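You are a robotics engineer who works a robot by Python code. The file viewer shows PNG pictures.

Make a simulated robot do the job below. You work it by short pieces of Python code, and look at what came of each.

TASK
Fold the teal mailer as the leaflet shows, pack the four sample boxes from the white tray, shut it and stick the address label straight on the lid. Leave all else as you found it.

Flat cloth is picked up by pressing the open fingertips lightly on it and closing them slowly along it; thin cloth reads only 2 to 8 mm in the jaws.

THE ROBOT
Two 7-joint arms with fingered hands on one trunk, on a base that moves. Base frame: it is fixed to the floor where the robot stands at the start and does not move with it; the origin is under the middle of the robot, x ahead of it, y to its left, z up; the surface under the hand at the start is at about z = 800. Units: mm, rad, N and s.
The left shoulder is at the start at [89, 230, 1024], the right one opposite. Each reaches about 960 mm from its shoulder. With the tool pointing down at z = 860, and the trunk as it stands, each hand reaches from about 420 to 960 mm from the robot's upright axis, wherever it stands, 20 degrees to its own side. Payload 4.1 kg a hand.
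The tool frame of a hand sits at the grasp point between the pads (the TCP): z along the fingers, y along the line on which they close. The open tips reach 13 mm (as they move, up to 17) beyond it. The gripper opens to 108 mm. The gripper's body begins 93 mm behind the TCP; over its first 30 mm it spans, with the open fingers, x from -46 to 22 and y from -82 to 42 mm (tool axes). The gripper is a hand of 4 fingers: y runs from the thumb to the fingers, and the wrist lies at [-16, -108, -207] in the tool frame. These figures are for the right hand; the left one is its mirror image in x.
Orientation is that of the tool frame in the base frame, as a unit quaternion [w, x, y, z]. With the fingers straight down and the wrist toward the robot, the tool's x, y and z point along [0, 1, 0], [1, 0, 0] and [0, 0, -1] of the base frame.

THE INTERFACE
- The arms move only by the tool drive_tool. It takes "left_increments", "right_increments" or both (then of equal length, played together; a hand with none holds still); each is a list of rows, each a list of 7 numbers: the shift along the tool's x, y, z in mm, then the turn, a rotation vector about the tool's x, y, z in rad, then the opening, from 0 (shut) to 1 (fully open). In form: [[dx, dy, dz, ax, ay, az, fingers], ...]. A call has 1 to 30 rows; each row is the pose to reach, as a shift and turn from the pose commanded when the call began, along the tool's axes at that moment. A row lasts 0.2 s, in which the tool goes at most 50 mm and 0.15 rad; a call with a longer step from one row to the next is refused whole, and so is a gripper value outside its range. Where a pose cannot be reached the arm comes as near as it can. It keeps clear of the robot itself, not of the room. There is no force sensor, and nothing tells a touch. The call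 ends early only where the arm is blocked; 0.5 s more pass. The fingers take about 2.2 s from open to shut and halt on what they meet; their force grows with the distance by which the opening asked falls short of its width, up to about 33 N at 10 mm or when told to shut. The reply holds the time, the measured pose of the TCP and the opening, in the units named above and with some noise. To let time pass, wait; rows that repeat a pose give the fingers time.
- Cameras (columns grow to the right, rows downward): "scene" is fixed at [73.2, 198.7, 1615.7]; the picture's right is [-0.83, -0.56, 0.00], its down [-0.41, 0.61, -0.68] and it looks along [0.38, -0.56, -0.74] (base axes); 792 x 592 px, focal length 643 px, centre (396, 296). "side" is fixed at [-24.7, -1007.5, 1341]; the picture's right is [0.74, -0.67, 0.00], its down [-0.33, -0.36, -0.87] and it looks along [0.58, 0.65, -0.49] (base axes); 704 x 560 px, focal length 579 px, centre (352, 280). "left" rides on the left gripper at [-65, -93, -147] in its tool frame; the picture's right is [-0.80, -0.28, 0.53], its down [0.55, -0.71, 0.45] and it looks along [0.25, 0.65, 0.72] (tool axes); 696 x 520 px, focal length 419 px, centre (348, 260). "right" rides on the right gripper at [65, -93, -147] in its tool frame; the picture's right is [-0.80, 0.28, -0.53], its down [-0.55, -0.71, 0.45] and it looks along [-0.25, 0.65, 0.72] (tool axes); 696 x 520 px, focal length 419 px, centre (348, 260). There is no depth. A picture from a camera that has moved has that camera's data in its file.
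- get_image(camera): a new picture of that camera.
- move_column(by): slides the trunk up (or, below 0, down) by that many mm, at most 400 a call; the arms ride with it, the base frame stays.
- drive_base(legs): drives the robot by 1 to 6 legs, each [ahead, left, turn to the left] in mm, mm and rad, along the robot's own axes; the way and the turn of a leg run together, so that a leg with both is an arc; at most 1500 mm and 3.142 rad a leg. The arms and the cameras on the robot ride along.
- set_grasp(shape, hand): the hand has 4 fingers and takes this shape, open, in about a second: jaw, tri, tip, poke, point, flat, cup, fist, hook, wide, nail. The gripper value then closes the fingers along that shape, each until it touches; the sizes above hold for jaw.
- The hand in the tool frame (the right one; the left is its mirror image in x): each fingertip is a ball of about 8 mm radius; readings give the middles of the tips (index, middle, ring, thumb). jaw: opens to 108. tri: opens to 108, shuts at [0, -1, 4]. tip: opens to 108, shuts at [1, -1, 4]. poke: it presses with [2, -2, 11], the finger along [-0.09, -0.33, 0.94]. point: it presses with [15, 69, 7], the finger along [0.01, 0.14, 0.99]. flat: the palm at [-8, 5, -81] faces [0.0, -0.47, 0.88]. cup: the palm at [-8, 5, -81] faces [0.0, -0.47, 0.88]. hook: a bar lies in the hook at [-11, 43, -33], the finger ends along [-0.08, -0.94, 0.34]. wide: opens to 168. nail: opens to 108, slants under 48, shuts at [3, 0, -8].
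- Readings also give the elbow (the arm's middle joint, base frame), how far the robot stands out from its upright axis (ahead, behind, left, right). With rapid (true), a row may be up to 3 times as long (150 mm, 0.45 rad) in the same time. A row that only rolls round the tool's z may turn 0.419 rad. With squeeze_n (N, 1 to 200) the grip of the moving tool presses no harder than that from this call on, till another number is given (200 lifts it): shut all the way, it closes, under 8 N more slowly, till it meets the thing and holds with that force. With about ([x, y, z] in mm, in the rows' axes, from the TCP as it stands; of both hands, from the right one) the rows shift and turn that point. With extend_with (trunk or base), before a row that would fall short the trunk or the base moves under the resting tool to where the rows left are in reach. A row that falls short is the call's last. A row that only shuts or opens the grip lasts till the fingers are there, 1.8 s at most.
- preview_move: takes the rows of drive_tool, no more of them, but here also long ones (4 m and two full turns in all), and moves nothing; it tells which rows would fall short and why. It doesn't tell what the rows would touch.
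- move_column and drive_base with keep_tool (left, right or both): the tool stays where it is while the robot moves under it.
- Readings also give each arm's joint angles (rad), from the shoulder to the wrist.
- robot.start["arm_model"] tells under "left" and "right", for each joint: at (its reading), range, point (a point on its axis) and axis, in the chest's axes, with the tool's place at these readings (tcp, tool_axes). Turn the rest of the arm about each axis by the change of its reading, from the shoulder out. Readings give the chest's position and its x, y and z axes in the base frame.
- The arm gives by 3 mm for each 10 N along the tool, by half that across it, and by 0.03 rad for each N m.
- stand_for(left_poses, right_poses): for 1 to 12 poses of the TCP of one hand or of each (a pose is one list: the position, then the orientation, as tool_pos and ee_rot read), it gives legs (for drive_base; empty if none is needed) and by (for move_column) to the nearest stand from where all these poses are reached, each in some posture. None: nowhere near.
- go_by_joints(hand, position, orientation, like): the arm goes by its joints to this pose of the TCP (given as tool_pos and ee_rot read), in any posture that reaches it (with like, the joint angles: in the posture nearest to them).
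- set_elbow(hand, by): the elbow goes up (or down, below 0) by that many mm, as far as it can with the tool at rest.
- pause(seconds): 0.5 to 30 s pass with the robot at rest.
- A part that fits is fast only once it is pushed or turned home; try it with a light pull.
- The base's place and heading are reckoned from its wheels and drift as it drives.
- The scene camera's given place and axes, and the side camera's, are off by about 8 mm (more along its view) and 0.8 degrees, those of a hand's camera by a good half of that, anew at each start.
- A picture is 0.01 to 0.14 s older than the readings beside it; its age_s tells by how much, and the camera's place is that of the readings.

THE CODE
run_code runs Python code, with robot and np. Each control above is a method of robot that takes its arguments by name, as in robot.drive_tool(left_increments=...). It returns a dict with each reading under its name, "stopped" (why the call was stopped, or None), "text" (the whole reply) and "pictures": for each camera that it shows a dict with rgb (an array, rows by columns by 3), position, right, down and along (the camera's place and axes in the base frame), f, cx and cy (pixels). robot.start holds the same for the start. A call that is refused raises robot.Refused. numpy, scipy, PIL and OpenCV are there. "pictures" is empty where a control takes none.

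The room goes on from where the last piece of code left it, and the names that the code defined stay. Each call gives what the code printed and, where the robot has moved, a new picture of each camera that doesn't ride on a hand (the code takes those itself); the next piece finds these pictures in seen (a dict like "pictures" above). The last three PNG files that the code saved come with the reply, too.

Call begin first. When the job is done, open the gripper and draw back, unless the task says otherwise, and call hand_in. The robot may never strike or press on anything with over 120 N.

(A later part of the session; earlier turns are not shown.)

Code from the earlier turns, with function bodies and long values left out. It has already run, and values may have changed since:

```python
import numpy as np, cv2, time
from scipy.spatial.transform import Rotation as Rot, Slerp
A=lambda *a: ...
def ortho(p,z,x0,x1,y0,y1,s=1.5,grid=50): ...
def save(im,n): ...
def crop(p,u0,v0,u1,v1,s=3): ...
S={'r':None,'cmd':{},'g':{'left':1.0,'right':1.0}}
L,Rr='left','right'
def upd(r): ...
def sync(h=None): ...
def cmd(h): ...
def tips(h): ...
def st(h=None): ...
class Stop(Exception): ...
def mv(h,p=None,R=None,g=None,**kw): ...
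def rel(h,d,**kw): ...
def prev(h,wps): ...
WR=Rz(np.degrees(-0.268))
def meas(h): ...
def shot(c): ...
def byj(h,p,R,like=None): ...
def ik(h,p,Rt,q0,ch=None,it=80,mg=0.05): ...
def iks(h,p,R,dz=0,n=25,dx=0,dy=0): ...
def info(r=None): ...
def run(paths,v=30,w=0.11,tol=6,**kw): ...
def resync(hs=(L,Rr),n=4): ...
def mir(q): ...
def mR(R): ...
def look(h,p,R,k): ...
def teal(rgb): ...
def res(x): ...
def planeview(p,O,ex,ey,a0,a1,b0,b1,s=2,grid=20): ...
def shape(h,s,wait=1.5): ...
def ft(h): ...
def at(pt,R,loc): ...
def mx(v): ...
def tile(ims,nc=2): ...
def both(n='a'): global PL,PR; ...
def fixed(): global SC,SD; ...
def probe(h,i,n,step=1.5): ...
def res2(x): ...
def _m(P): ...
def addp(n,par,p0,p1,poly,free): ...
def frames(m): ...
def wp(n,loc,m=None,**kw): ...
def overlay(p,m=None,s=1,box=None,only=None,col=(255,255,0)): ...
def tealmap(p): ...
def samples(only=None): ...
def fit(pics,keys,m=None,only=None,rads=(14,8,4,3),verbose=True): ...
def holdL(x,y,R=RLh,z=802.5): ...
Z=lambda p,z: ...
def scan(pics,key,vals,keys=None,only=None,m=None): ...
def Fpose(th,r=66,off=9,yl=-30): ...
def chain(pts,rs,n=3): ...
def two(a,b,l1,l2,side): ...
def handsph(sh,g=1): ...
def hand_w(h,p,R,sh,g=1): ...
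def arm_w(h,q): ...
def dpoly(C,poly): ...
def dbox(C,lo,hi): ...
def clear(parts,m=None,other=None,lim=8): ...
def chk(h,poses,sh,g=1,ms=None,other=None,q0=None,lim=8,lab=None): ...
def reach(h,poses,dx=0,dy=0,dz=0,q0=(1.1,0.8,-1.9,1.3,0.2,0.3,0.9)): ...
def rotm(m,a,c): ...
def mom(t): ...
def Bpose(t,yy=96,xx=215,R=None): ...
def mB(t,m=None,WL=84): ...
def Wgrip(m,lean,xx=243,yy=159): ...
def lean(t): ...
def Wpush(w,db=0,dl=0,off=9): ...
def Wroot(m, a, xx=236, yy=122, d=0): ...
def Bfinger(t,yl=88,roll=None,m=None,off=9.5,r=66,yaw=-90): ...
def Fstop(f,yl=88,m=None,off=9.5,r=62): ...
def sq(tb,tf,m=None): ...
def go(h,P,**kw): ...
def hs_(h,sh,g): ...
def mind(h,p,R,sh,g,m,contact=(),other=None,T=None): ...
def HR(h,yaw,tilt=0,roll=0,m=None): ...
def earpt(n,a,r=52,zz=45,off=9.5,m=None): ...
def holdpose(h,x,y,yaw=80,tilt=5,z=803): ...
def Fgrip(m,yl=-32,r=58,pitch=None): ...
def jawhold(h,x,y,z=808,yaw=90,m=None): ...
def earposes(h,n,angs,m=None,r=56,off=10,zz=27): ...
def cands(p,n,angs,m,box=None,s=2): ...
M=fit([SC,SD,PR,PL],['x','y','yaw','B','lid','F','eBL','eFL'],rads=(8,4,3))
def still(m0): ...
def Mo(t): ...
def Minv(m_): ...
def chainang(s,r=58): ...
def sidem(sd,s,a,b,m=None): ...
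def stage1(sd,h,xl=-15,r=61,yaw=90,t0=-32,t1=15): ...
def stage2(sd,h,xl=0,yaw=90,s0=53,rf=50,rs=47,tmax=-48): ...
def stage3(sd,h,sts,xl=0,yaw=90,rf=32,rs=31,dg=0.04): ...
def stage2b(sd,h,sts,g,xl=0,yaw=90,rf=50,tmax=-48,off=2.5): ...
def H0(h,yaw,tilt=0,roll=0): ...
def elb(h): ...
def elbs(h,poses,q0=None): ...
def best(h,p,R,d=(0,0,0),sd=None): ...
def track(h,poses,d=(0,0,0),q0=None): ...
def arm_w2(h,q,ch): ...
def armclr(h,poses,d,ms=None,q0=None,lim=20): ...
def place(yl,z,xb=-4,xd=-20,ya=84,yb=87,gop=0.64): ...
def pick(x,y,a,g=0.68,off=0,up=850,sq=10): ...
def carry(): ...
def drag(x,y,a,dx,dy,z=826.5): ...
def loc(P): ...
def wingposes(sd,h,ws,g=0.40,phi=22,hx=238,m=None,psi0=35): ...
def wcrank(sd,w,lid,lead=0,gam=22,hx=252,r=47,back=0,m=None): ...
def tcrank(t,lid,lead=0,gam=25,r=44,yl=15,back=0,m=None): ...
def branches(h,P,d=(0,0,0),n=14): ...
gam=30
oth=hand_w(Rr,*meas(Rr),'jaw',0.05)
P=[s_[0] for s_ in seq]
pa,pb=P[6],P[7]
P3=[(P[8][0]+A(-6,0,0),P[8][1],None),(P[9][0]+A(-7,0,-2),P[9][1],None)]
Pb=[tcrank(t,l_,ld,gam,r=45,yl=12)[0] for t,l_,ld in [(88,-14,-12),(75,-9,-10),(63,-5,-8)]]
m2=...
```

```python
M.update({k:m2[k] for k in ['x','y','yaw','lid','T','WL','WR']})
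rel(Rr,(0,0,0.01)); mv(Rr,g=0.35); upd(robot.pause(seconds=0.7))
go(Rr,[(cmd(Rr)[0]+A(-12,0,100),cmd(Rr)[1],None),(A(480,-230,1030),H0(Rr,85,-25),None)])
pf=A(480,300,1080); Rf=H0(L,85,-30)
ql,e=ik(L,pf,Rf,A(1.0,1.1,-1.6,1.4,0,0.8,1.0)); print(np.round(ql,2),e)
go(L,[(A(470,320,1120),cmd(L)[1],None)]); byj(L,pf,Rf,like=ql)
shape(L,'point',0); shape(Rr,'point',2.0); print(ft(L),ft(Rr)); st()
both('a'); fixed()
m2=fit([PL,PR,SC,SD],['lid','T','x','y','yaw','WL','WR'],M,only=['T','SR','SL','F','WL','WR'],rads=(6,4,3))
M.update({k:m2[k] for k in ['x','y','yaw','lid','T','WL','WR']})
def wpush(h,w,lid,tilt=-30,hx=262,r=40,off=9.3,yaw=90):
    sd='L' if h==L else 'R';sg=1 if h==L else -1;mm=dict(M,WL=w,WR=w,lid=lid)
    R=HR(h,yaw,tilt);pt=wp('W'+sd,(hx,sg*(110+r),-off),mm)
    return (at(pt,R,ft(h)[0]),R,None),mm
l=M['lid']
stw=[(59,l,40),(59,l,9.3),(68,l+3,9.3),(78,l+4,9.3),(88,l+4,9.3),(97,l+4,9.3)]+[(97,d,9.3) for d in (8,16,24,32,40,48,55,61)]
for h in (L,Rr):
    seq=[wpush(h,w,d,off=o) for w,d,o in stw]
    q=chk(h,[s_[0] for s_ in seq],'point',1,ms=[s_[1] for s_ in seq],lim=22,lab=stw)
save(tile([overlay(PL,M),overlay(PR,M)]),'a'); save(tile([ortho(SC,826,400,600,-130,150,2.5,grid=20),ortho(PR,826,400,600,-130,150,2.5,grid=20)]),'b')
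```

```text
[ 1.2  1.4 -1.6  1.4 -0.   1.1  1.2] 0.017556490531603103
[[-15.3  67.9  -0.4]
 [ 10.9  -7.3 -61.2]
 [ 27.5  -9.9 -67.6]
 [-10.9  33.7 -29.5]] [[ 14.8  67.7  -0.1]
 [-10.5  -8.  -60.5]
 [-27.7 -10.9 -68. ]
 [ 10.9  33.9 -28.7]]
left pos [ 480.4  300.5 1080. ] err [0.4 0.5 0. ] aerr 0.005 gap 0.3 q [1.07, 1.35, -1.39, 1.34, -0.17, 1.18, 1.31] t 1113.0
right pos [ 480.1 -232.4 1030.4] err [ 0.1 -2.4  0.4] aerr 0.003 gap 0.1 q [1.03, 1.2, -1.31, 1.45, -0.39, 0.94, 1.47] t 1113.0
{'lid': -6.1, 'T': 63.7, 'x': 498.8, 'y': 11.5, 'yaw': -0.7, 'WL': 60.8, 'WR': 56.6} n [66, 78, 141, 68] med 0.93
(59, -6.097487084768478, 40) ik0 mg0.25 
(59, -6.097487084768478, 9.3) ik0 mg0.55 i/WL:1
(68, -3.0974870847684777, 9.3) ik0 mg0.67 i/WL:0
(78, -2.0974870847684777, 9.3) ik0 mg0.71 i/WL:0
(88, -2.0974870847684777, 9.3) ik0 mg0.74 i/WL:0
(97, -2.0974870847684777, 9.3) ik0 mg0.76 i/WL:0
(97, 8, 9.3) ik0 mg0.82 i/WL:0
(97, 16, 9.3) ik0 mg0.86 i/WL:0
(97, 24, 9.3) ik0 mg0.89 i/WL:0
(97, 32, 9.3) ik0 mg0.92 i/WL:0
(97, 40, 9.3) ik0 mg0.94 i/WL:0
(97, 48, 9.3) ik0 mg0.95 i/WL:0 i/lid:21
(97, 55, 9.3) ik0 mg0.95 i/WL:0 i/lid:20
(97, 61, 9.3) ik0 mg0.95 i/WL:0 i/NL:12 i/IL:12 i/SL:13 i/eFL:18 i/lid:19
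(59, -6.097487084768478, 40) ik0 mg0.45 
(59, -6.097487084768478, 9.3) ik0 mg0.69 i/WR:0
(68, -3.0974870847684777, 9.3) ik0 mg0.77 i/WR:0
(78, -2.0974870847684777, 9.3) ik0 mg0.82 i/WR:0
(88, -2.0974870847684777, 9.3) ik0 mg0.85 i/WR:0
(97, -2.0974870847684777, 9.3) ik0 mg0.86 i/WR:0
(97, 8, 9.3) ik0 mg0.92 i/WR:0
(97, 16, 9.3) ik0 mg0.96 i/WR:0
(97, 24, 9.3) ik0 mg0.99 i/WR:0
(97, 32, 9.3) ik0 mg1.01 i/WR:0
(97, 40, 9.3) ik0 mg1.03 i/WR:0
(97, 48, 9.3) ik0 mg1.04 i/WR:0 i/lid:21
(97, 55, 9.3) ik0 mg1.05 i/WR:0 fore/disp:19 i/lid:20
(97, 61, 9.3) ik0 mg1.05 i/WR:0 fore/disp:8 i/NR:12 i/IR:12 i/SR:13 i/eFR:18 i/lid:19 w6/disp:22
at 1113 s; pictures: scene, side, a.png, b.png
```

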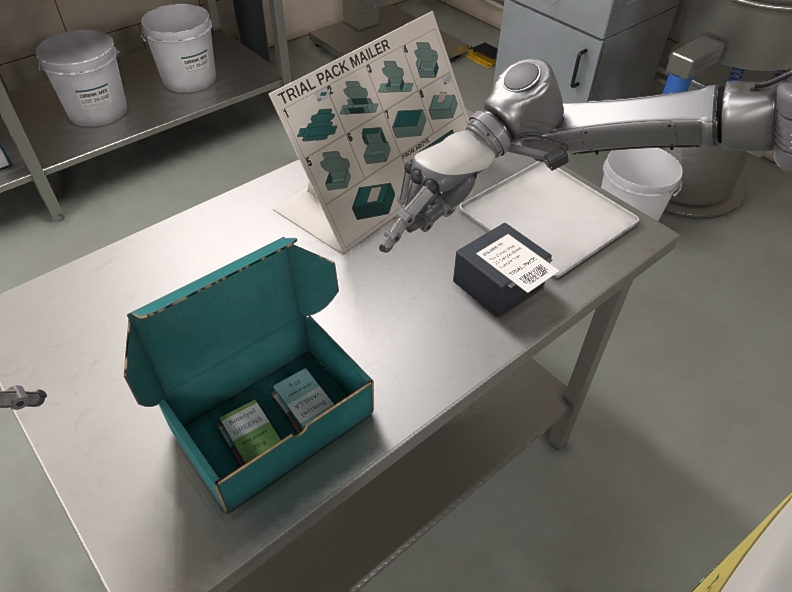

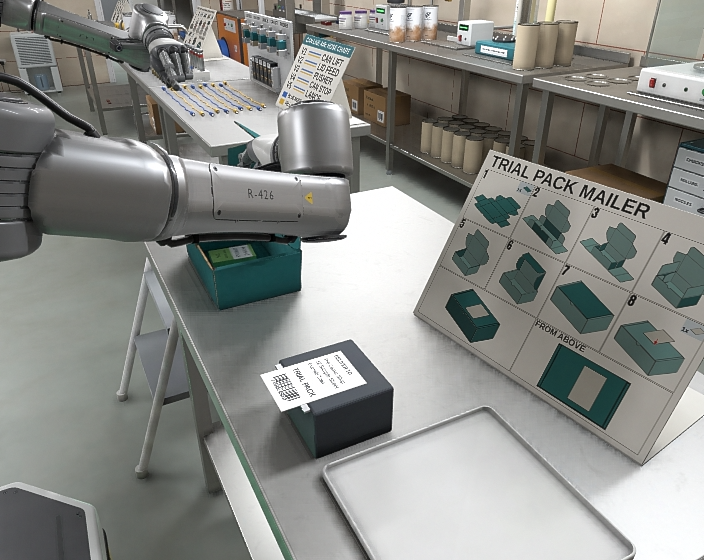

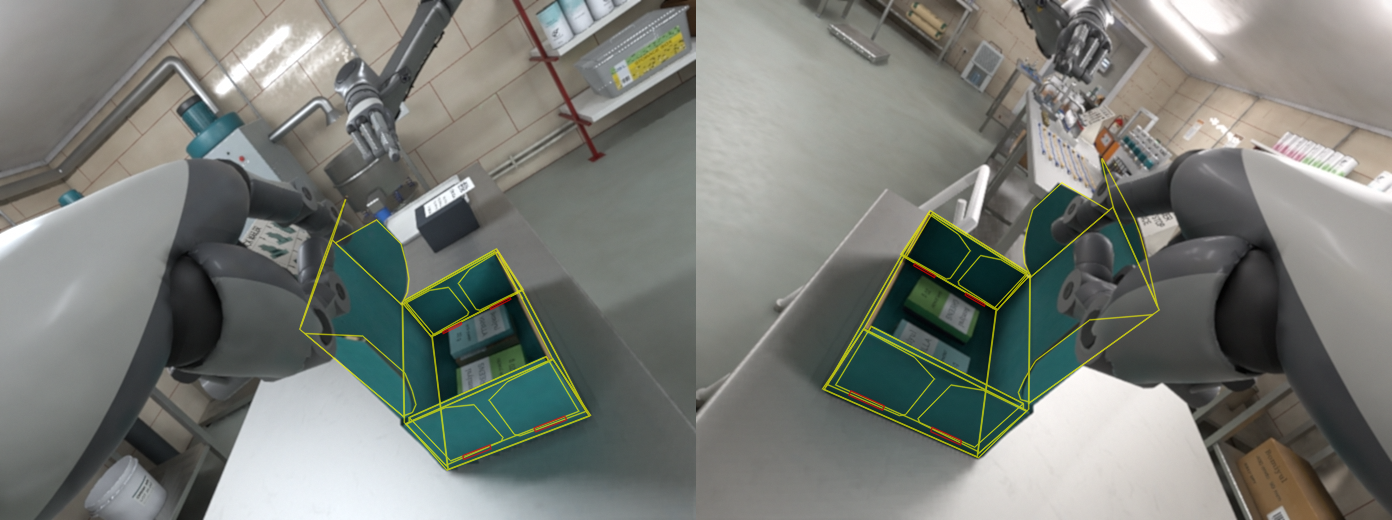

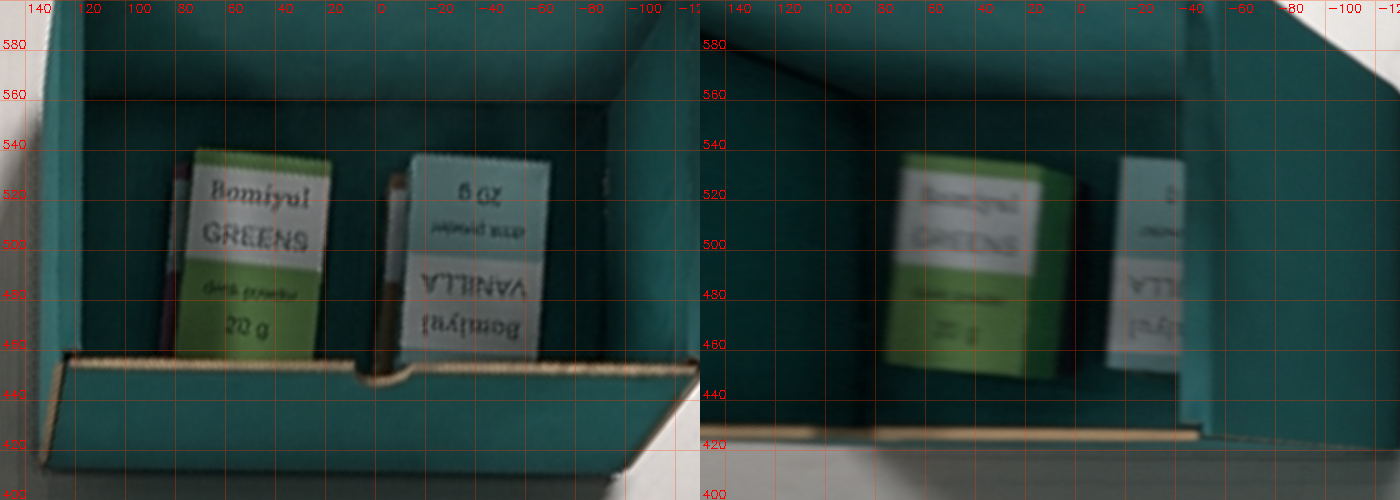

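```python
def wp2(stw):
    return {h:[wpush(h,w,d,off=o,tilt=float(np.interp(d,[16,48],[-30,-20])))[0] for w,d,o in stw] for h in (L,Rr)}
def go2(PP,**kw):
    for h in PP:
        t=prev(h,PP[h])
        if not t.startswith('every'): print(h,t[:300]); raise Stop()
    return run(PP,**kw)
PP=wp2(stw)
go2({h:[(PP[h][0][0]+A(0,(40 if h==L else -40),40),PP[h][0][1],None),PP[h][0]] for h in PP},v=20)
go2({h:PP[h][1:6] for h in PP},v=5); st(); print(ft(L)[0],ft(Rr)[0],tips(L)[0],tips(Rr)[0])
both('a'); fixed()
m2=fit([PL,PR,SC,SD],['lid','x','y','yaw','WL','WR'],dict(M,WL=96,WR=96,lid=-1),only=['T','SR','SL','F','WL','WR'],rads=(8,4,3))
save(tile([overlay(PL,m2),overlay(PR,m2),overlay(SC,m2,2,(70,200,418,460)),crop(SC,70,200,418,460,2)]),'a')
```

```text
left left hand would fall short: row 1 (row 1: the arm is stretched; short by 8.0 mm and 0.0 rad; another posture of the arm reaches the last pose; with extend_with the robot looks for a place from which the rows are in reach)
left fingertips at the last pose, as now bent (base frame): [[610.0, 14.0, 986
Traceback (most recent call last):
  File "code169", line 9, in <module>
    go2({h:[(PP[h][0][0]+A(0,(40 if h==L else -40),40),PP[h][0][1],None),PP[h][0]] for h in PP},v=20)
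    ~~~^^^^^^^^^^^^^^^^^^^^^^^^^^^^^^^^^^^^^^^^^^^^^^^^^^^^^^^^^^^^^^^^^^^^^^^^^^^^^^^^^^^^^^^^^^^^^^
  File "code169", line 6, in go2
    if not t.startswith('every'): print(h,t[:300]); raise Stop()
                                                    ^^^^^^^^^^^^
Stop
at 1113 s; pictures: scene, side
```

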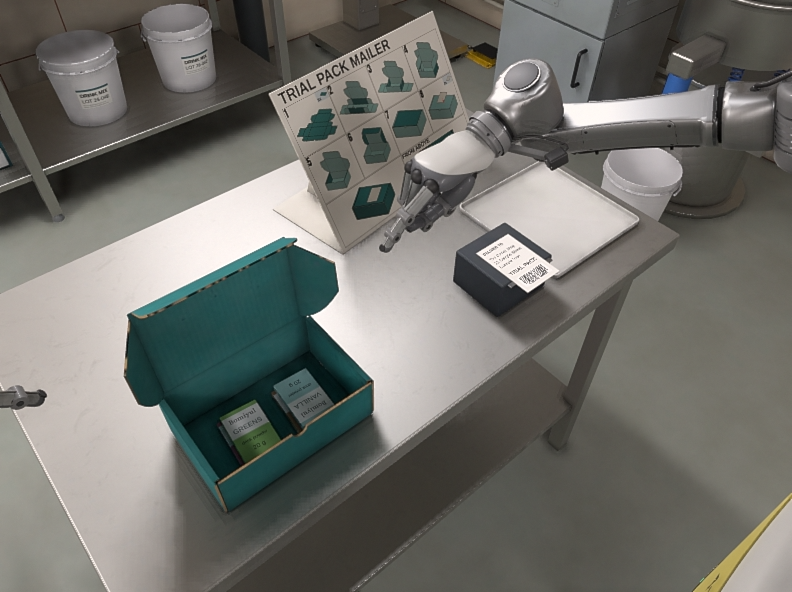

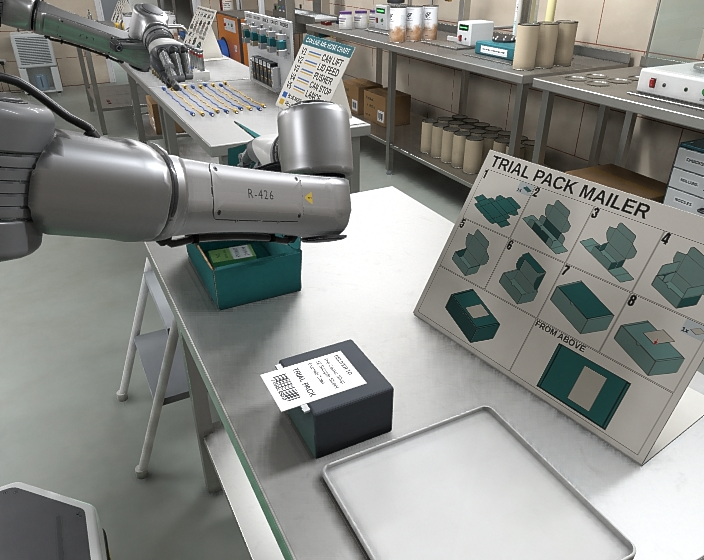

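```python
upd(robot.drive_base(legs=[[60,25,0]],keep_tool='both')); print(S['r']['stopped'],info(),WR.T@A(*S['r']['robot x, y, heading'][:2],0),S['r']['robot x, y, heading']); sync()
both('a'); fixed()
m2=fit([PL,PR],['x','y','yaw'],M,only=['T','SR','SL','F','WL','WR'],rads=(6,4,3))
M.update({k:(m2[k]+M[k])/2 for k in ['x','y','yaw']})
PP=wp2(stw)
go2({h:[(PP[h][0][0]+A(-10,(25 if h==L else -25),30),PP[h][0][1],None),PP[h][0]] for h in PP},v=20)
go2({h:PP[h][1:6] for h in PP},v=5); st(); print(ft(L)[0],ft(Rr)[0],tips(L)[0],tips(Rr)[0])
both('a'); fixed()
m2=fit([PL,PR,SC,SD],['lid','x','y','yaw','WL','WR'],dict(M,WL=96,WR=96,lid=-1),only=['T','SR','SL','F','WL','WR'],rads=(8,4,3))
save(tile([overlay(PL,m2),overlay(PR,m2),overlay(SC,m2,2,(70,200,418,460)),crop(SC,70,200,418,460,2)]),'a')
```

```text
None [] [-77.7  10.8   0. ] [-72.1, 31.0, -0.276]
{'x': 497.8, 'y': 8.5, 'yaw': -0.6} n [65, 73] med 0.72
left pos [565.2 182.9 955. ] err [0.8 0.7 0.7] aerr 0.006 gap 103.9 q [1.01, 1.0, -1.41, 1.23, -0.25, 1.01, 1.23] t 1122.1
right pos [ 560.9 -165.1  954.1] err [ 1.  -1.4 -0.5] aerr 0.006 gap 103.8 q [0.95, 0.97, -1.3, 1.23, -0.35, 1.01, 1.3] t 1122.1
[-13.9  66.5   0.3] [14.8 65.7  1. ] [550.7 125.5 988.3] [ 546.9 -107.7  986.4]
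{'lid': -0.0, 'x': 498.2, 'y': 11.8, 'yaw': -0.7, 'WL': 107.2, 'WR': 91.5} n [84, 102, 128, 78] med 1.18
at 1122 s; pictures: scene, side, a.png
```

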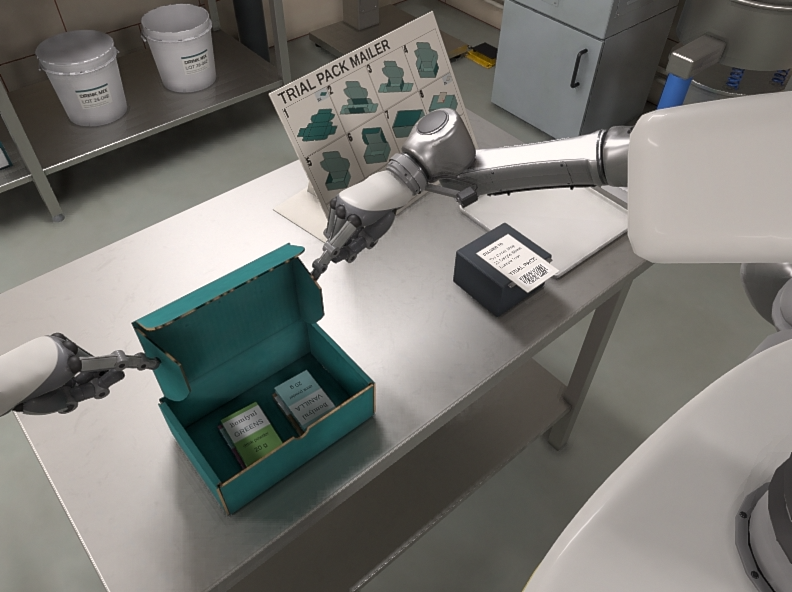

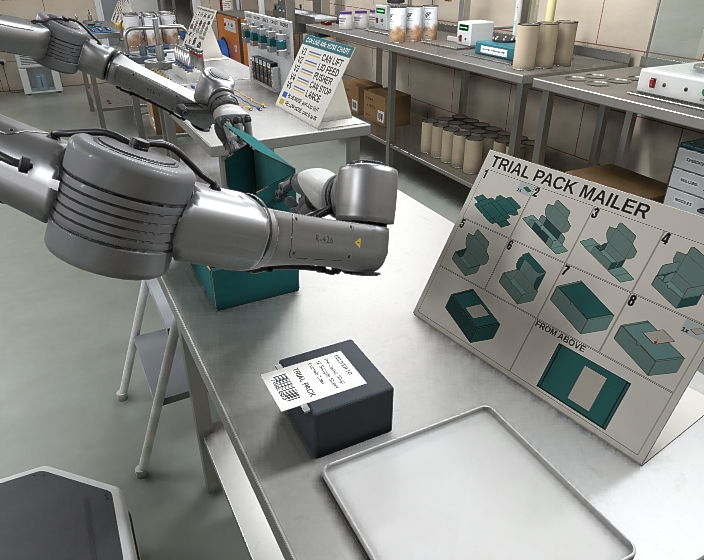

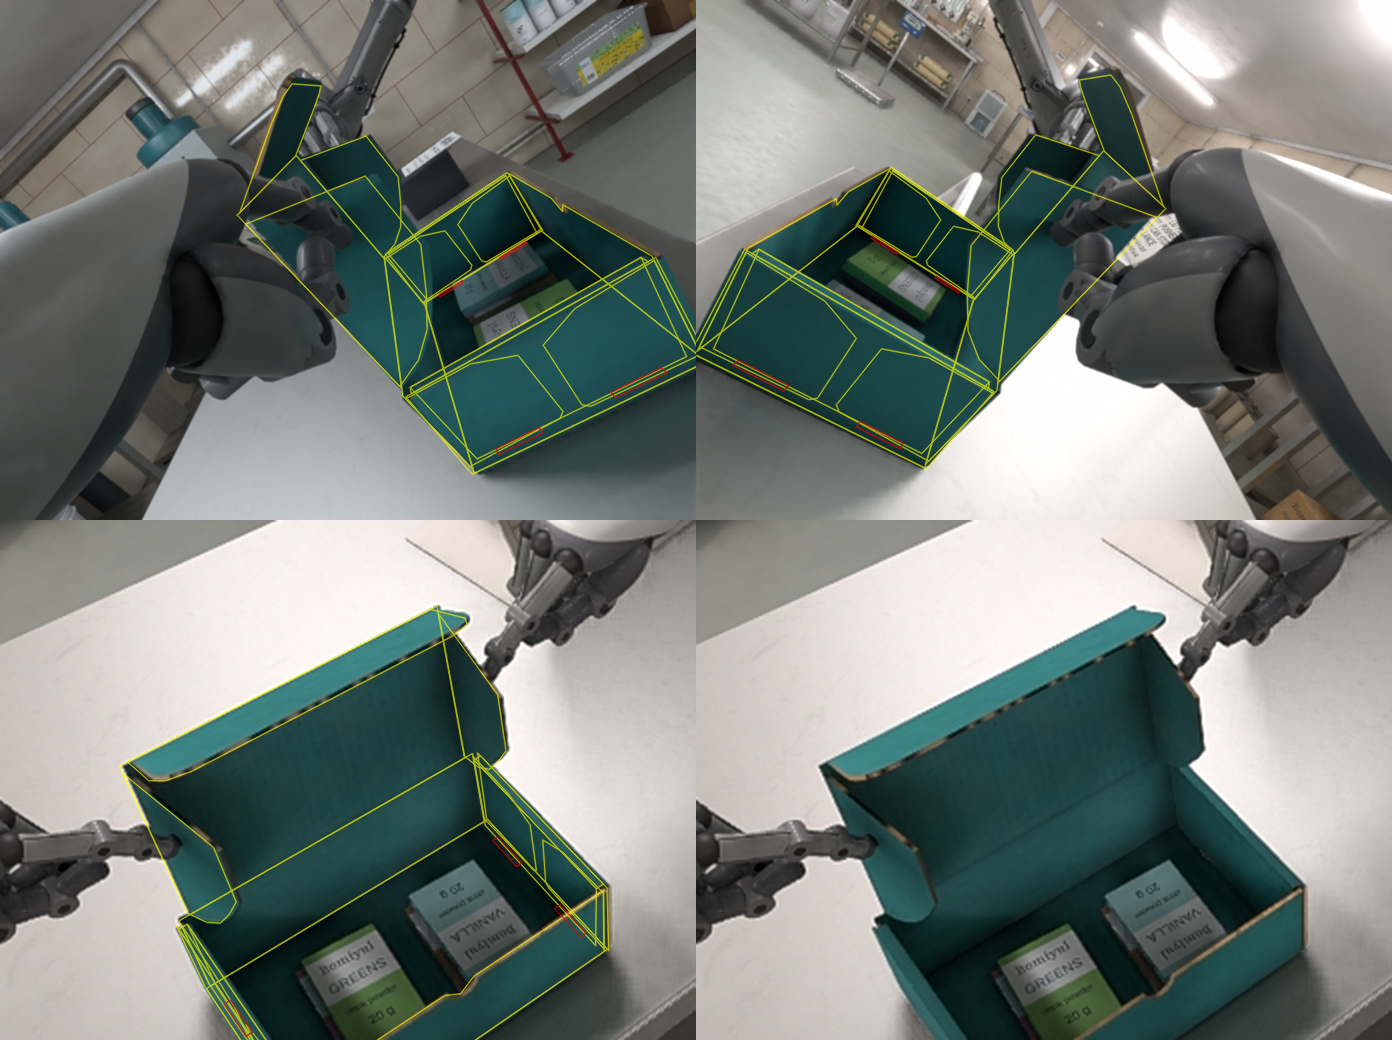

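```python
dy={L:A(0,3,0),Rr:A(0,2.5,0)}
PQ={h:[(p+dy[h],R,None) for p,R,_ in PP[h]] for h in PP}
go2({h:PQ[h][5:7] for h in PP},v=5); PLa=shot(L);PRa=shot(Rr);SCa=shot('scene')
ma=fit([PLa,PRa,SCa],['lid','x','y','yaw','WL','WR'],dict(m2,lid=9),only=['T','SR','SL','F','WL','WR'],rads=(8,4,3))
if ma['WR']>89.5 and ma['WL']>89.5:
    go2({h:PQ[h][7:10] for h in PP},v=6,w=0.04)
st(); print(ft(L)[0],ft(Rr)[0])
both('a'); fixed()
m2=fit([PL,PR,SC,SD],['lid','x','y','yaw','WL','WR'],dict(ma,lid=33),only=['T','SR','SL','F','WL','WR'],rads=(12,8,4,3))
save(tile([overlay(PL,m2),overlay(PR,m2),overlay(SC,m2,2,(70,260,418,520)),crop(SC,70,260,418,520,2)]),'a')
```

```text
{'lid': 3.5, 'x': 490.9, 'y': 16.2, 'yaw': -1.8, 'WL': 106.5, 'WR': 91.3} n [103, 105, 101] med 0.91
left pos [508.5 188.6 921.1] err [ 0.4 -0.  -1.8] aerr 0.001 gap 0.0 q [0.97, 1.1, -1.46, 1.45, -0.32, 0.85, 1.24] t 1126.4
right pos [ 504.3 -163.1  921.5] err [ 0.7  0.2 -1.7] aerr 0.006 gap 103.8 q [0.9, 1.06, -1.33, 1.45, -0.45, 0.85, 1.35] t 1126.4
[-15.   68.3  -0.1] [15.5 67.8 -0.1]
{'lid': 37.1, 'x': 491.4, 'y': 16.6, 'yaw': -1.6, 'WL': 112.6, 'WR': 105.8} n [48, 57, 74, 11] med 0.97
at 1126 s; pictures: scene, side, a.png
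```

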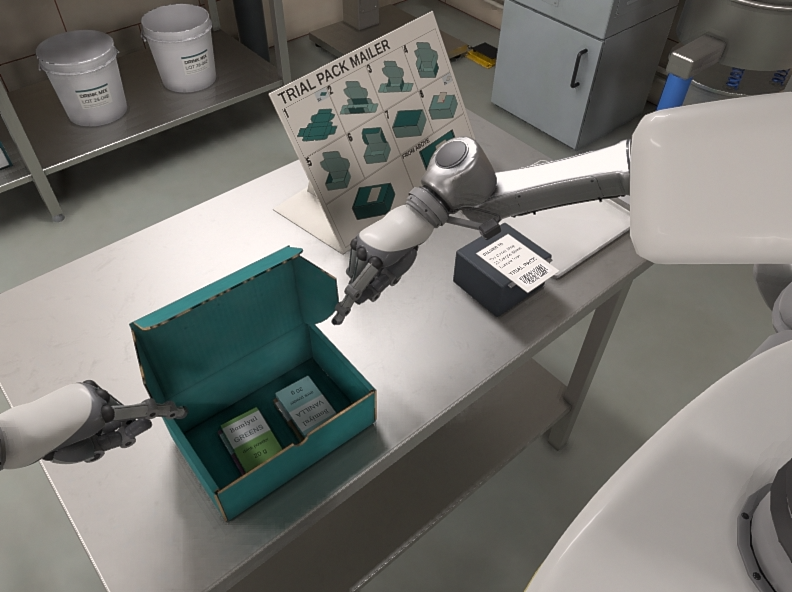

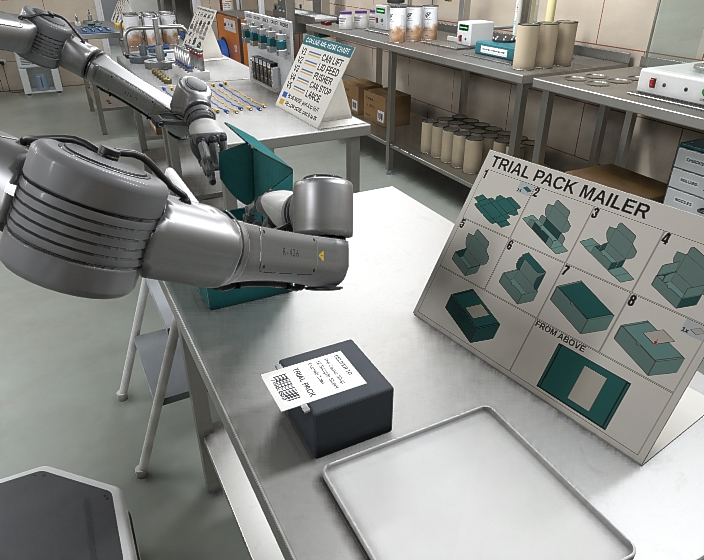

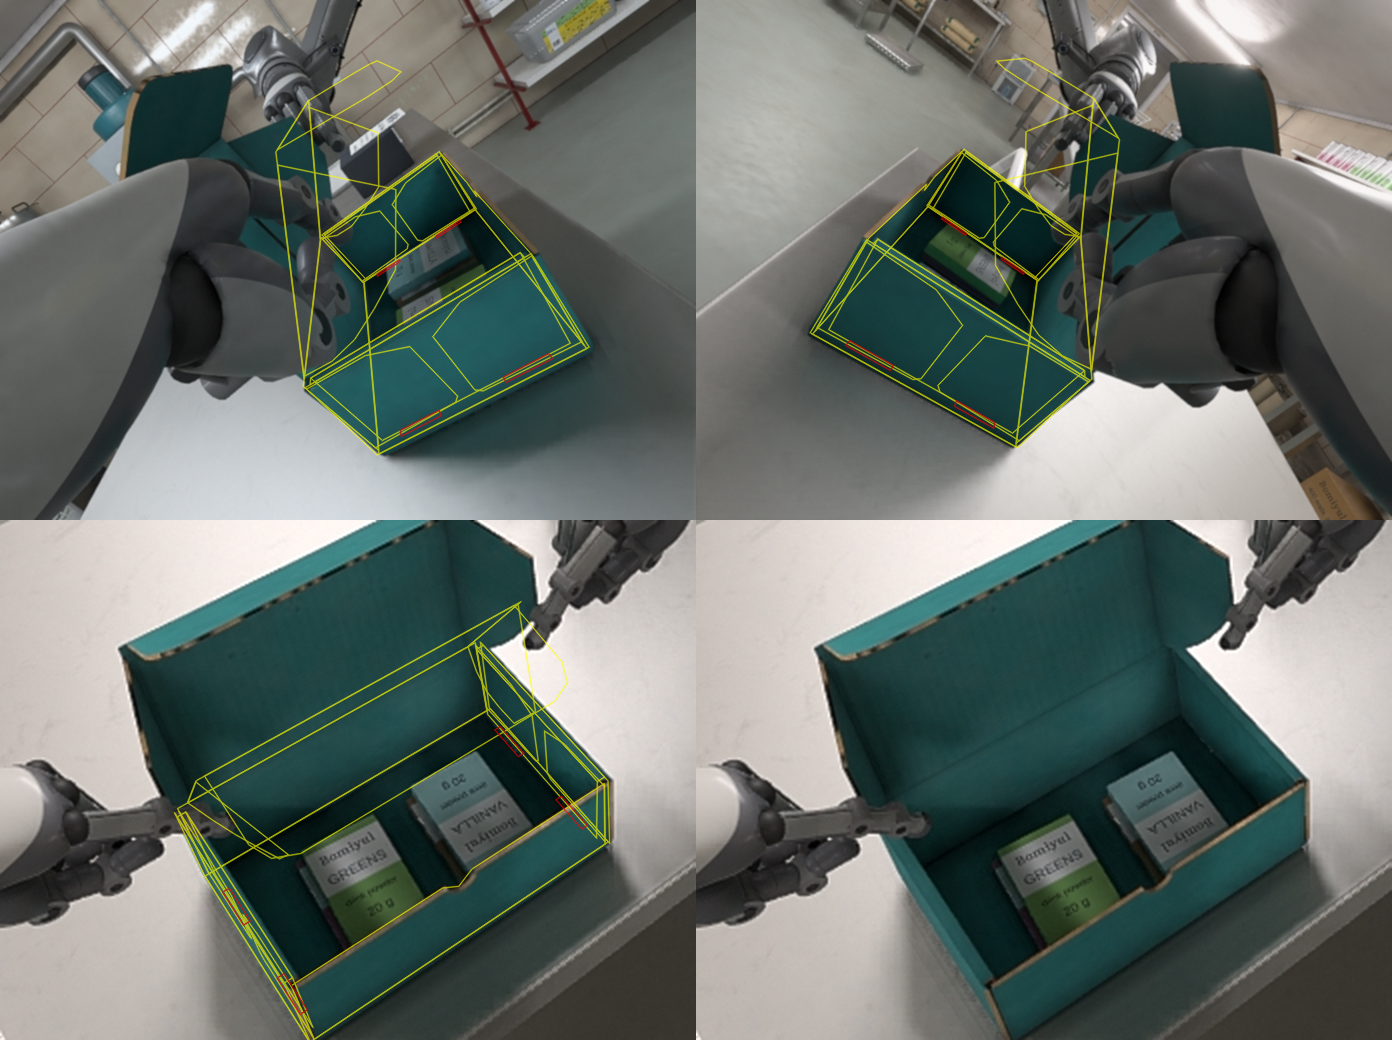

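```python
go2({h:[(cmd(h)[0]+A(-15,70 if h==L else -70,25),cmd(h)[1],None),(A(480,250 if h==L else -215,1020),H0(h,88,-25),None)] for h in (L,Rr)},v=20)
shape(L,'jaw',0); shape(Rr,'jaw',1.2); run({L:[(None,None,0.4)],Rr:[(None,None,0.4)]}); upd(robot.pause(seconds=0.7))
both('a'); fixed()
m2=fit([PL,PR,SC,SD],['lid','T','x','y','yaw','WL','WR'],dict(M,x=491,y=16,yaw=-1.7,WL=68,WR=60,lid=-1),only=['T','SR','SL','F','WL','WR'],rads=(10,6,4,3))
M.update({k:m2[k] for k in ['x','y','yaw','lid','T','WL','WR']})
save(tile([overlay(PL,M),overlay(PR,M)]),'a')
def rotl(P,m0,lid):
    R0,t0=frames(m0)['lid'];R1,t1=frames(dict(m0,lid=lid))['lid'];D=R1@R0.T
    return (t1+D@(P[0]-t0),D@P[1],None)
l=M['lid']
for h,sd in((L,'L'),(Rr,'R')):
    ws=[45,55,70,80,90,101]
    P,ms=wingposes(sd,h,ws,psi0=27,hx=248,phi=18)
    lids=[15,30,45,58]
    P+= [rotl(P[-1],ms[-1],d) for d in lids]; ms+=[dict(ms[-1],lid=d,WL=100,WR=100) for d in lids]
    q=chk(h,P,'jaw',0.4,ms=ms,lim=14,lab=ws+lids); print(np.round(q,2))
```

```text
{'lid': -2.9, 'T': 62.9, 'x': 488.4, 'y': 16.9, 'yaw': -1.6, 'WL': 77.5, 'WR': 66.5} n [84, 117, 134, 86] med 0.98
45 ik0 mg0.68 t/WL:-0
55 ik0 mg0.64 t/WL:-0 i/WL:8 i/lid:8 m/WL:13 m/lid:13
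70 ik0 mg0.60 t/WL:-0 i/lid:1 m/lid:4 i/WL:4 m/WL:4 r/WL:9 r/lid:9
80 ik0 mg0.61 t/WL:-0 i/lid:1 m/lid:3 m/WL:5 i/WL:7 r/WL:7 r/lid:7
90 ik0 mg0.62 t/WL:-0 i/lid:1 m/lid:3 r/lid:7 r/WL:7 m/WL:9 i/WL:11
101 ik0 mg0.64 t/WL:-0 i/lid:1 m/lid:3 r/lid:6 r/WL:8 m/WL:12
15 ik0 mg0.93 t/WL:-1 i/lid:1 m/lid:3 r/lid:6 r/WL:8 m/WL:12
30 ik0 mg0.88 t/WL:-1 i/lid:1 m/lid:3 r/lid:6 r/WL:8 m/WL:12
45 ik0 mg0.89 t/WL:-1 i/lid:1 m/lid:3 r/lid:6 r/WL:8 m/WL:12
58 ik0 mg0.94 t/WL:-1 i/lid:1 m/lid:3 r/lid:6 t/SL:7 t/NL:7 t/IL:7 r/WL:8 m/WL:12 t/eFL:14
[ 0.4  0.8 -0.9  1.6  0.   0.7  1.2]
45 ik0 mg0.60 t/WR:-0
55 ik0 mg0.56 t/WR:-0 i/WR:8 i/lid:8 m/WR:13 m/lid:13
70 ik0 mg0.52 t/WR:-0 i/lid:1 m/lid:4 i/WR:4 m/WR:4 r/WR:9 r/lid:9
80 ik0 mg0.53 t/WR:-0 i/lid:1 m/lid:3 m/WR:5 i/WR:7 r/WR:7 r/lid:7
90 ik0 mg0.53 t/WR:-0 i/lid:1 m/lid:3 r/lid:7 r/WR:7 m/WR:9 i/WR:11
101 ik0 mg0.54 t/WR:-0 i/lid:1 m/lid:3 r/lid:6 r/WR:8 m/WR:12
15 ik0 mg0.88 t/WR:-1 i/lid:1 m/lid:3 r/lid:6 r/WR:8 m/WR:12
30 ik0 mg0.87 t/WR:-1 i/lid:1 m/lid:3 r/lid:6 r/WR:8 m/WR:12
45 ik0 mg0.88 t/WR:-1 i/lid:1 m/lid:3 r/lid:6 r/WR:8 m/WR:12
58 ik0 mg0.94 t/WR:-1 i/lid:1 m/lid:3 r/lid:6 t/SR:7 t/NR:7 t/IR:7 r/WR:8 palm/disp:9 m/WR:12 t/eFR:14
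[ 0.3  0.8 -0.8  1.6 -0.2  0.6  1.4]
at 1134 s; pictures: scene, side, a.png
```

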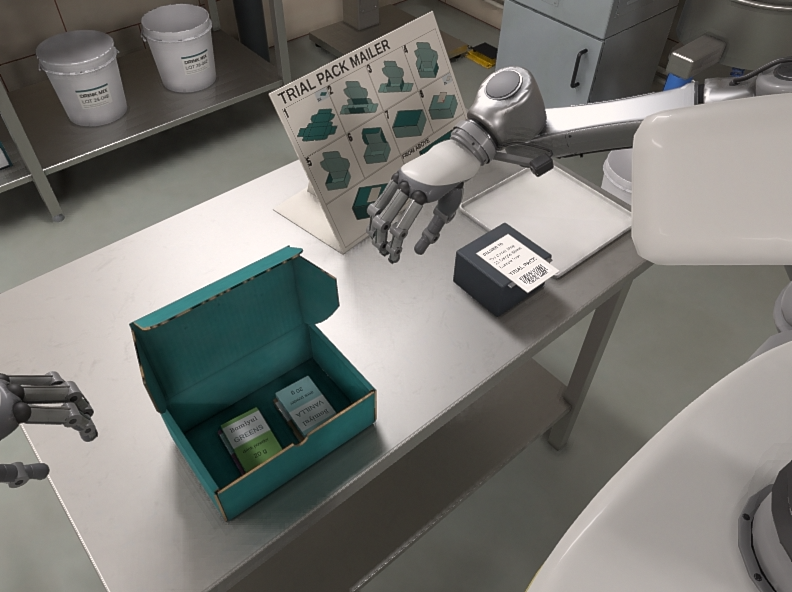

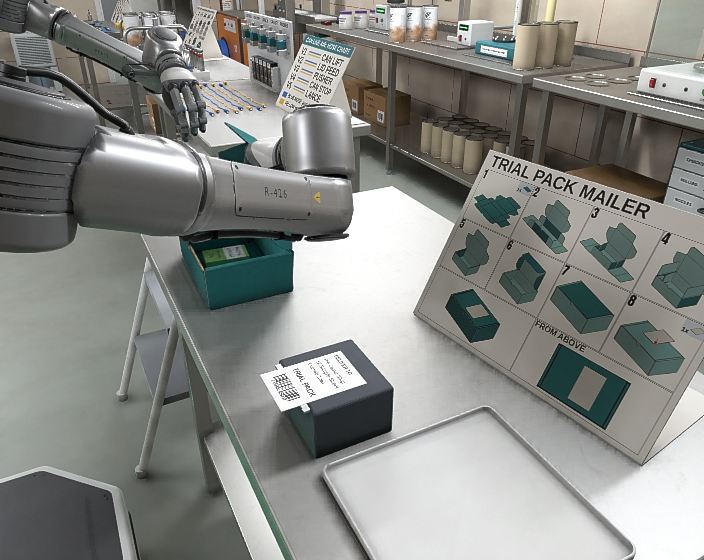

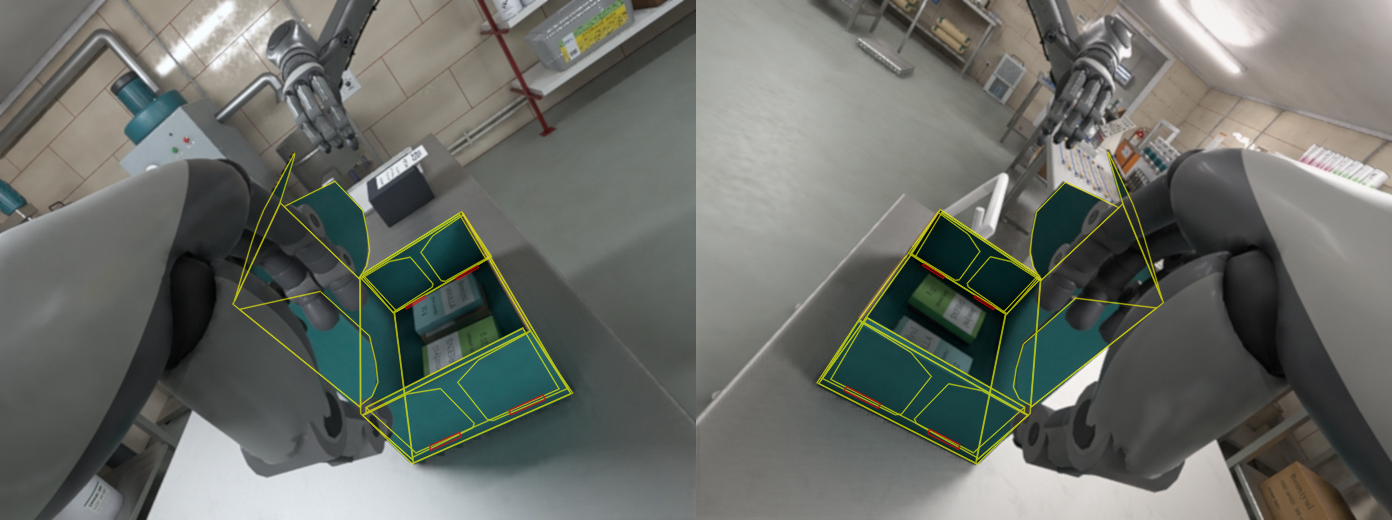

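```python
PW={};MW={}
ws=[50,70,80,90,100]
for h,sd in((L,'L'),(Rr,'R')):
    P,ms=wingposes(sd,h,ws,psi0=27,hx=248,phi=22)
    P=[(p+A(dx,0,0),R,None) for (p,R,_),dx in zip(P,[8,5,3,1,0])]
    sg=1 if h==L else -1
    PW[h]=[(P[0][0]+A(0,sg*70,25),P[0][1],None)]+P;MW[h]=ms[-1]
    chk(h,PW[h][:3],'jaw',0.4,ms=M,lim=20)
go2({h:PW[h][:2] for h in PW},v=20,w=0.08); st()
go2({h:PW[h][2:] for h in PW},v=5,w=0.04); st(); print(ft(L),ft(Rr))
both('a'); fixed()
m2=fit([PL,PR,SC,SD],['lid','x','y','yaw','WL','WR'],dict(M,WL=102,WR=98),only=['T','SR','SL','F','WL','WR'],rads=(8,4,3))
save(tile([overlay(PL,m2),overlay(PR,m2),overlay(SC,m2,2,(70,200,418,460)),crop(SC,70,200,418,460,2)]),'a')
```

```text
0 ik0 mg0.63 
1 ik0 mg0.65 i/WL:13 i/lid:13 m/lid:20 m/WL:20
2 ik0 mg0.59 i/lid:6 t/WL:7 i/WL:8 m/lid:9 m/WL:9 r/lid:15 r/WL:15
0 ik0 mg0.55 
1 ik0 mg0.57 i/WR:13 i/lid:13 t/WR:14 m/WR:19 m/lid:19
2 ik0 mg0.51 t/WR:-1 i/lid:6 i/WR:8 m/lid:9 m/WR:9 r/WR:15 r/lid:15
left pos [581.1 151.3 975.4] err [ 0.   0.9 -0. ] aerr 0.004 gap 45.0 q [1.07, 0.96, -1.62, 1.24, 0.16, 0.84, 2.37] t 1139.2
right pos [ 573.7 -122.7  975.4] err [ 0.2 -1.6 -0. ] aerr 0.002 gap 44.8 q [1.0, 0.96, -1.51, 1.31, 0.06, 0.73, 2.43] t 1139.2
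left pos [566.2 118.3 975.8] err [ 0.4 -0.1 -0.6] aerr 0.006 gap 42.4 q [1.01, 1.01, -1.56, 1.48, 0.18, 0.56, 2.4] t 1141.7
right pos [559.8 -90.4 976.3] err [-0.2 -1.6 -0.1] aerr 0.007 gap 44.7 q [0.96, 1.0, -1.46, 1.52, 0.08, 0.46, 2.48] t 1141.7
[[ -8.2  30.1   3.4]
 [  9.9  29.1   3.8]
 [ 28.1  29.5   0. ]
 [  2.2 -30.2   3.6]] [[  9.2  29.1   3.8]
 [-10.4  29.8   4.6]
 [-27.7  29.6  -0.1]
 [ -1.8 -29.4   3. ]]
{'lid': -2.8, 'x': 484.0, 'y': 17.7, 'yaw': -1.6, 'WL': 104.4, 'WR': 96.4} n [40, 29, 124, 76] med 0.84
at 1142 s; pictures: scene, side, a.png
```

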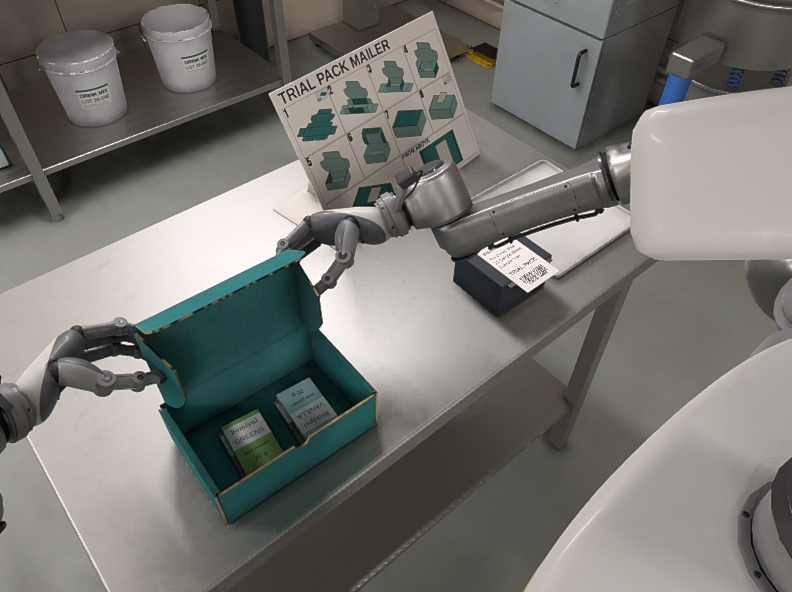

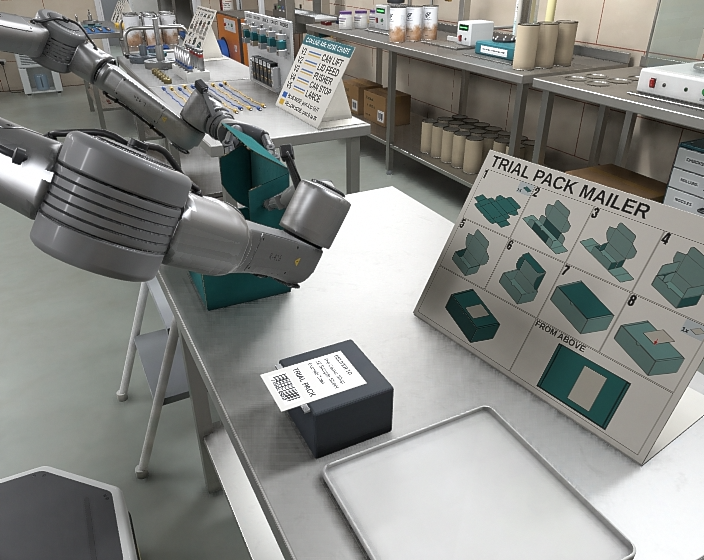

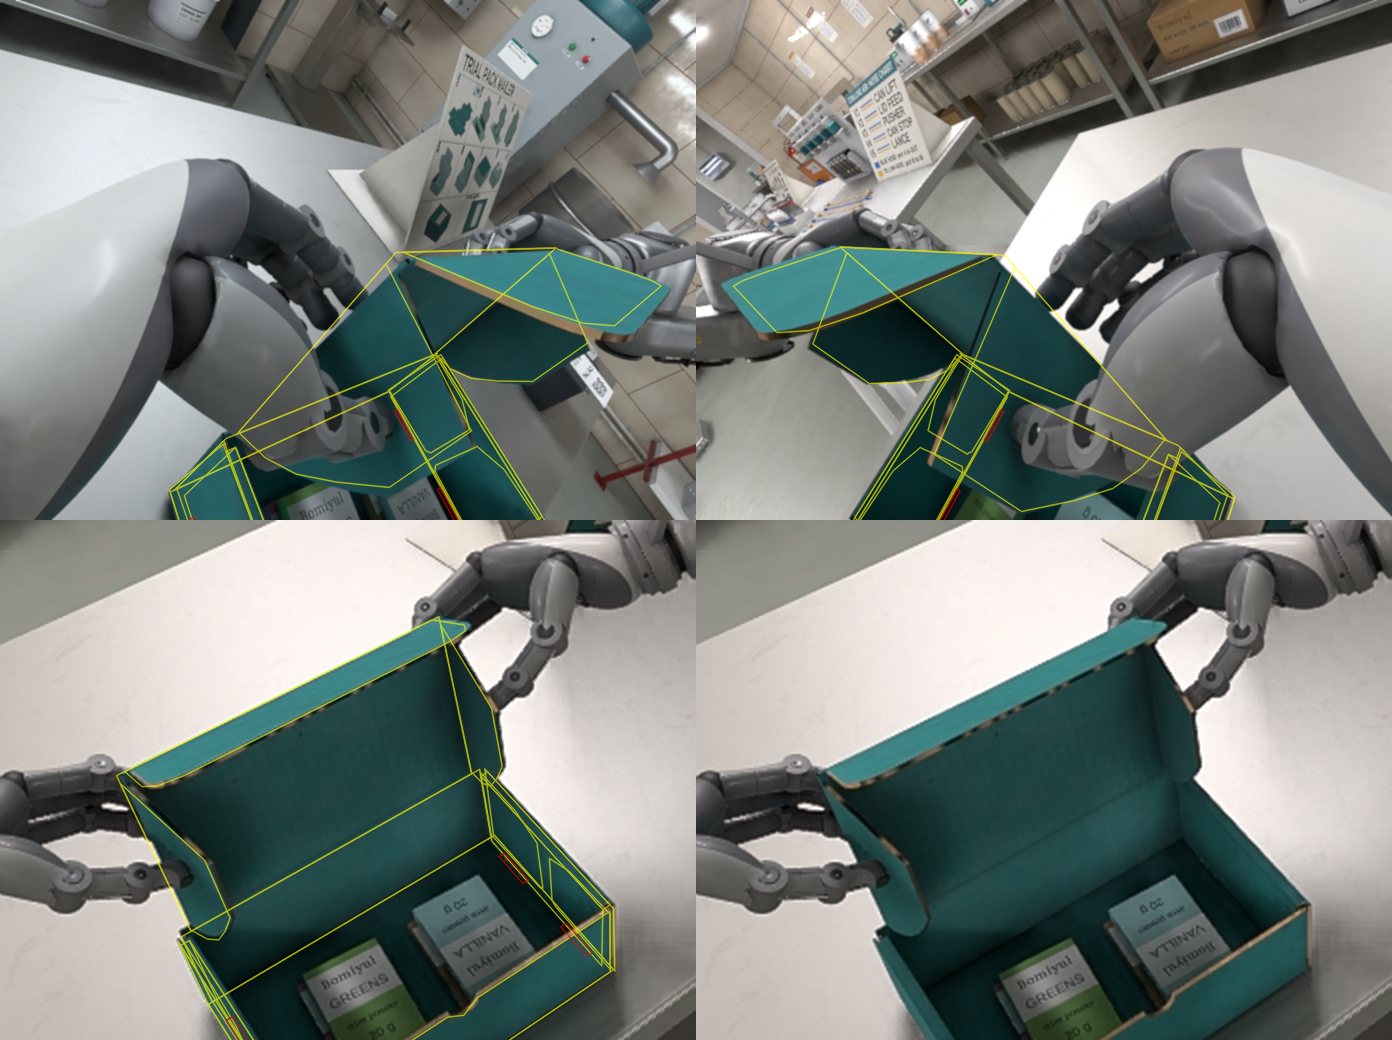

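```python
M.update(x=485.,y=17.4,yaw=-1.6,lid=-2.8,WL=104,WR=96)
G0={h:cmd(h) for h in (L,Rr)};M0=dict(M)
def tip_to(lid,dx=0):
    PP={h:[(rotl(G0[h],M0,lid)[0]+A(dx,0,0),rotl(G0[h],M0,lid)[1],None)] for h in (L,Rr)}
    go2(PP,v=5,w=0.04)
    both('a'); fixed()
    print([np.round(meas(h)[0]-cmd(h)[0],1) for h in (L,Rr)])
ims=[];mm=dict(M)
for d in (7,17):
    tip_to(d)
    mm=fit([PL,PR,SC,SD],['lid','x','y','yaw','WL','WR'],dict(mm,lid=mm['lid']+7),only=['T','SR','SL','F','WL','WR'],rads=(14,8,4,3))
    ims+=[overlay(PR,mm),overlay(SC,mm,2,(70,220,418,480))]
save(tile(ims),'a')
```

```text
[array([-0.1,  0.2, -1.6]), array([ 0.4, -0.6, -0.8])]
{'lid': 2.4, 'x': 480.9, 'y': 17.1, 'yaw': -1.4, 'WL': 103.2, 'WR': 96.8} n [54, 67, 126, 71] med 0.99
[array([-1.4, -0.7, -0.5]), array([-0.1, -1.1, -0.4])]
{'lid': 10.2, 'x': 478.7, 'y': 18.3, 'yaw': -1.6, 'WL': 106.8, 'WR': 96.1} n [64, 52, 122, 104] med 0.91
at 1145 s; pictures: scene, side, a.png
```

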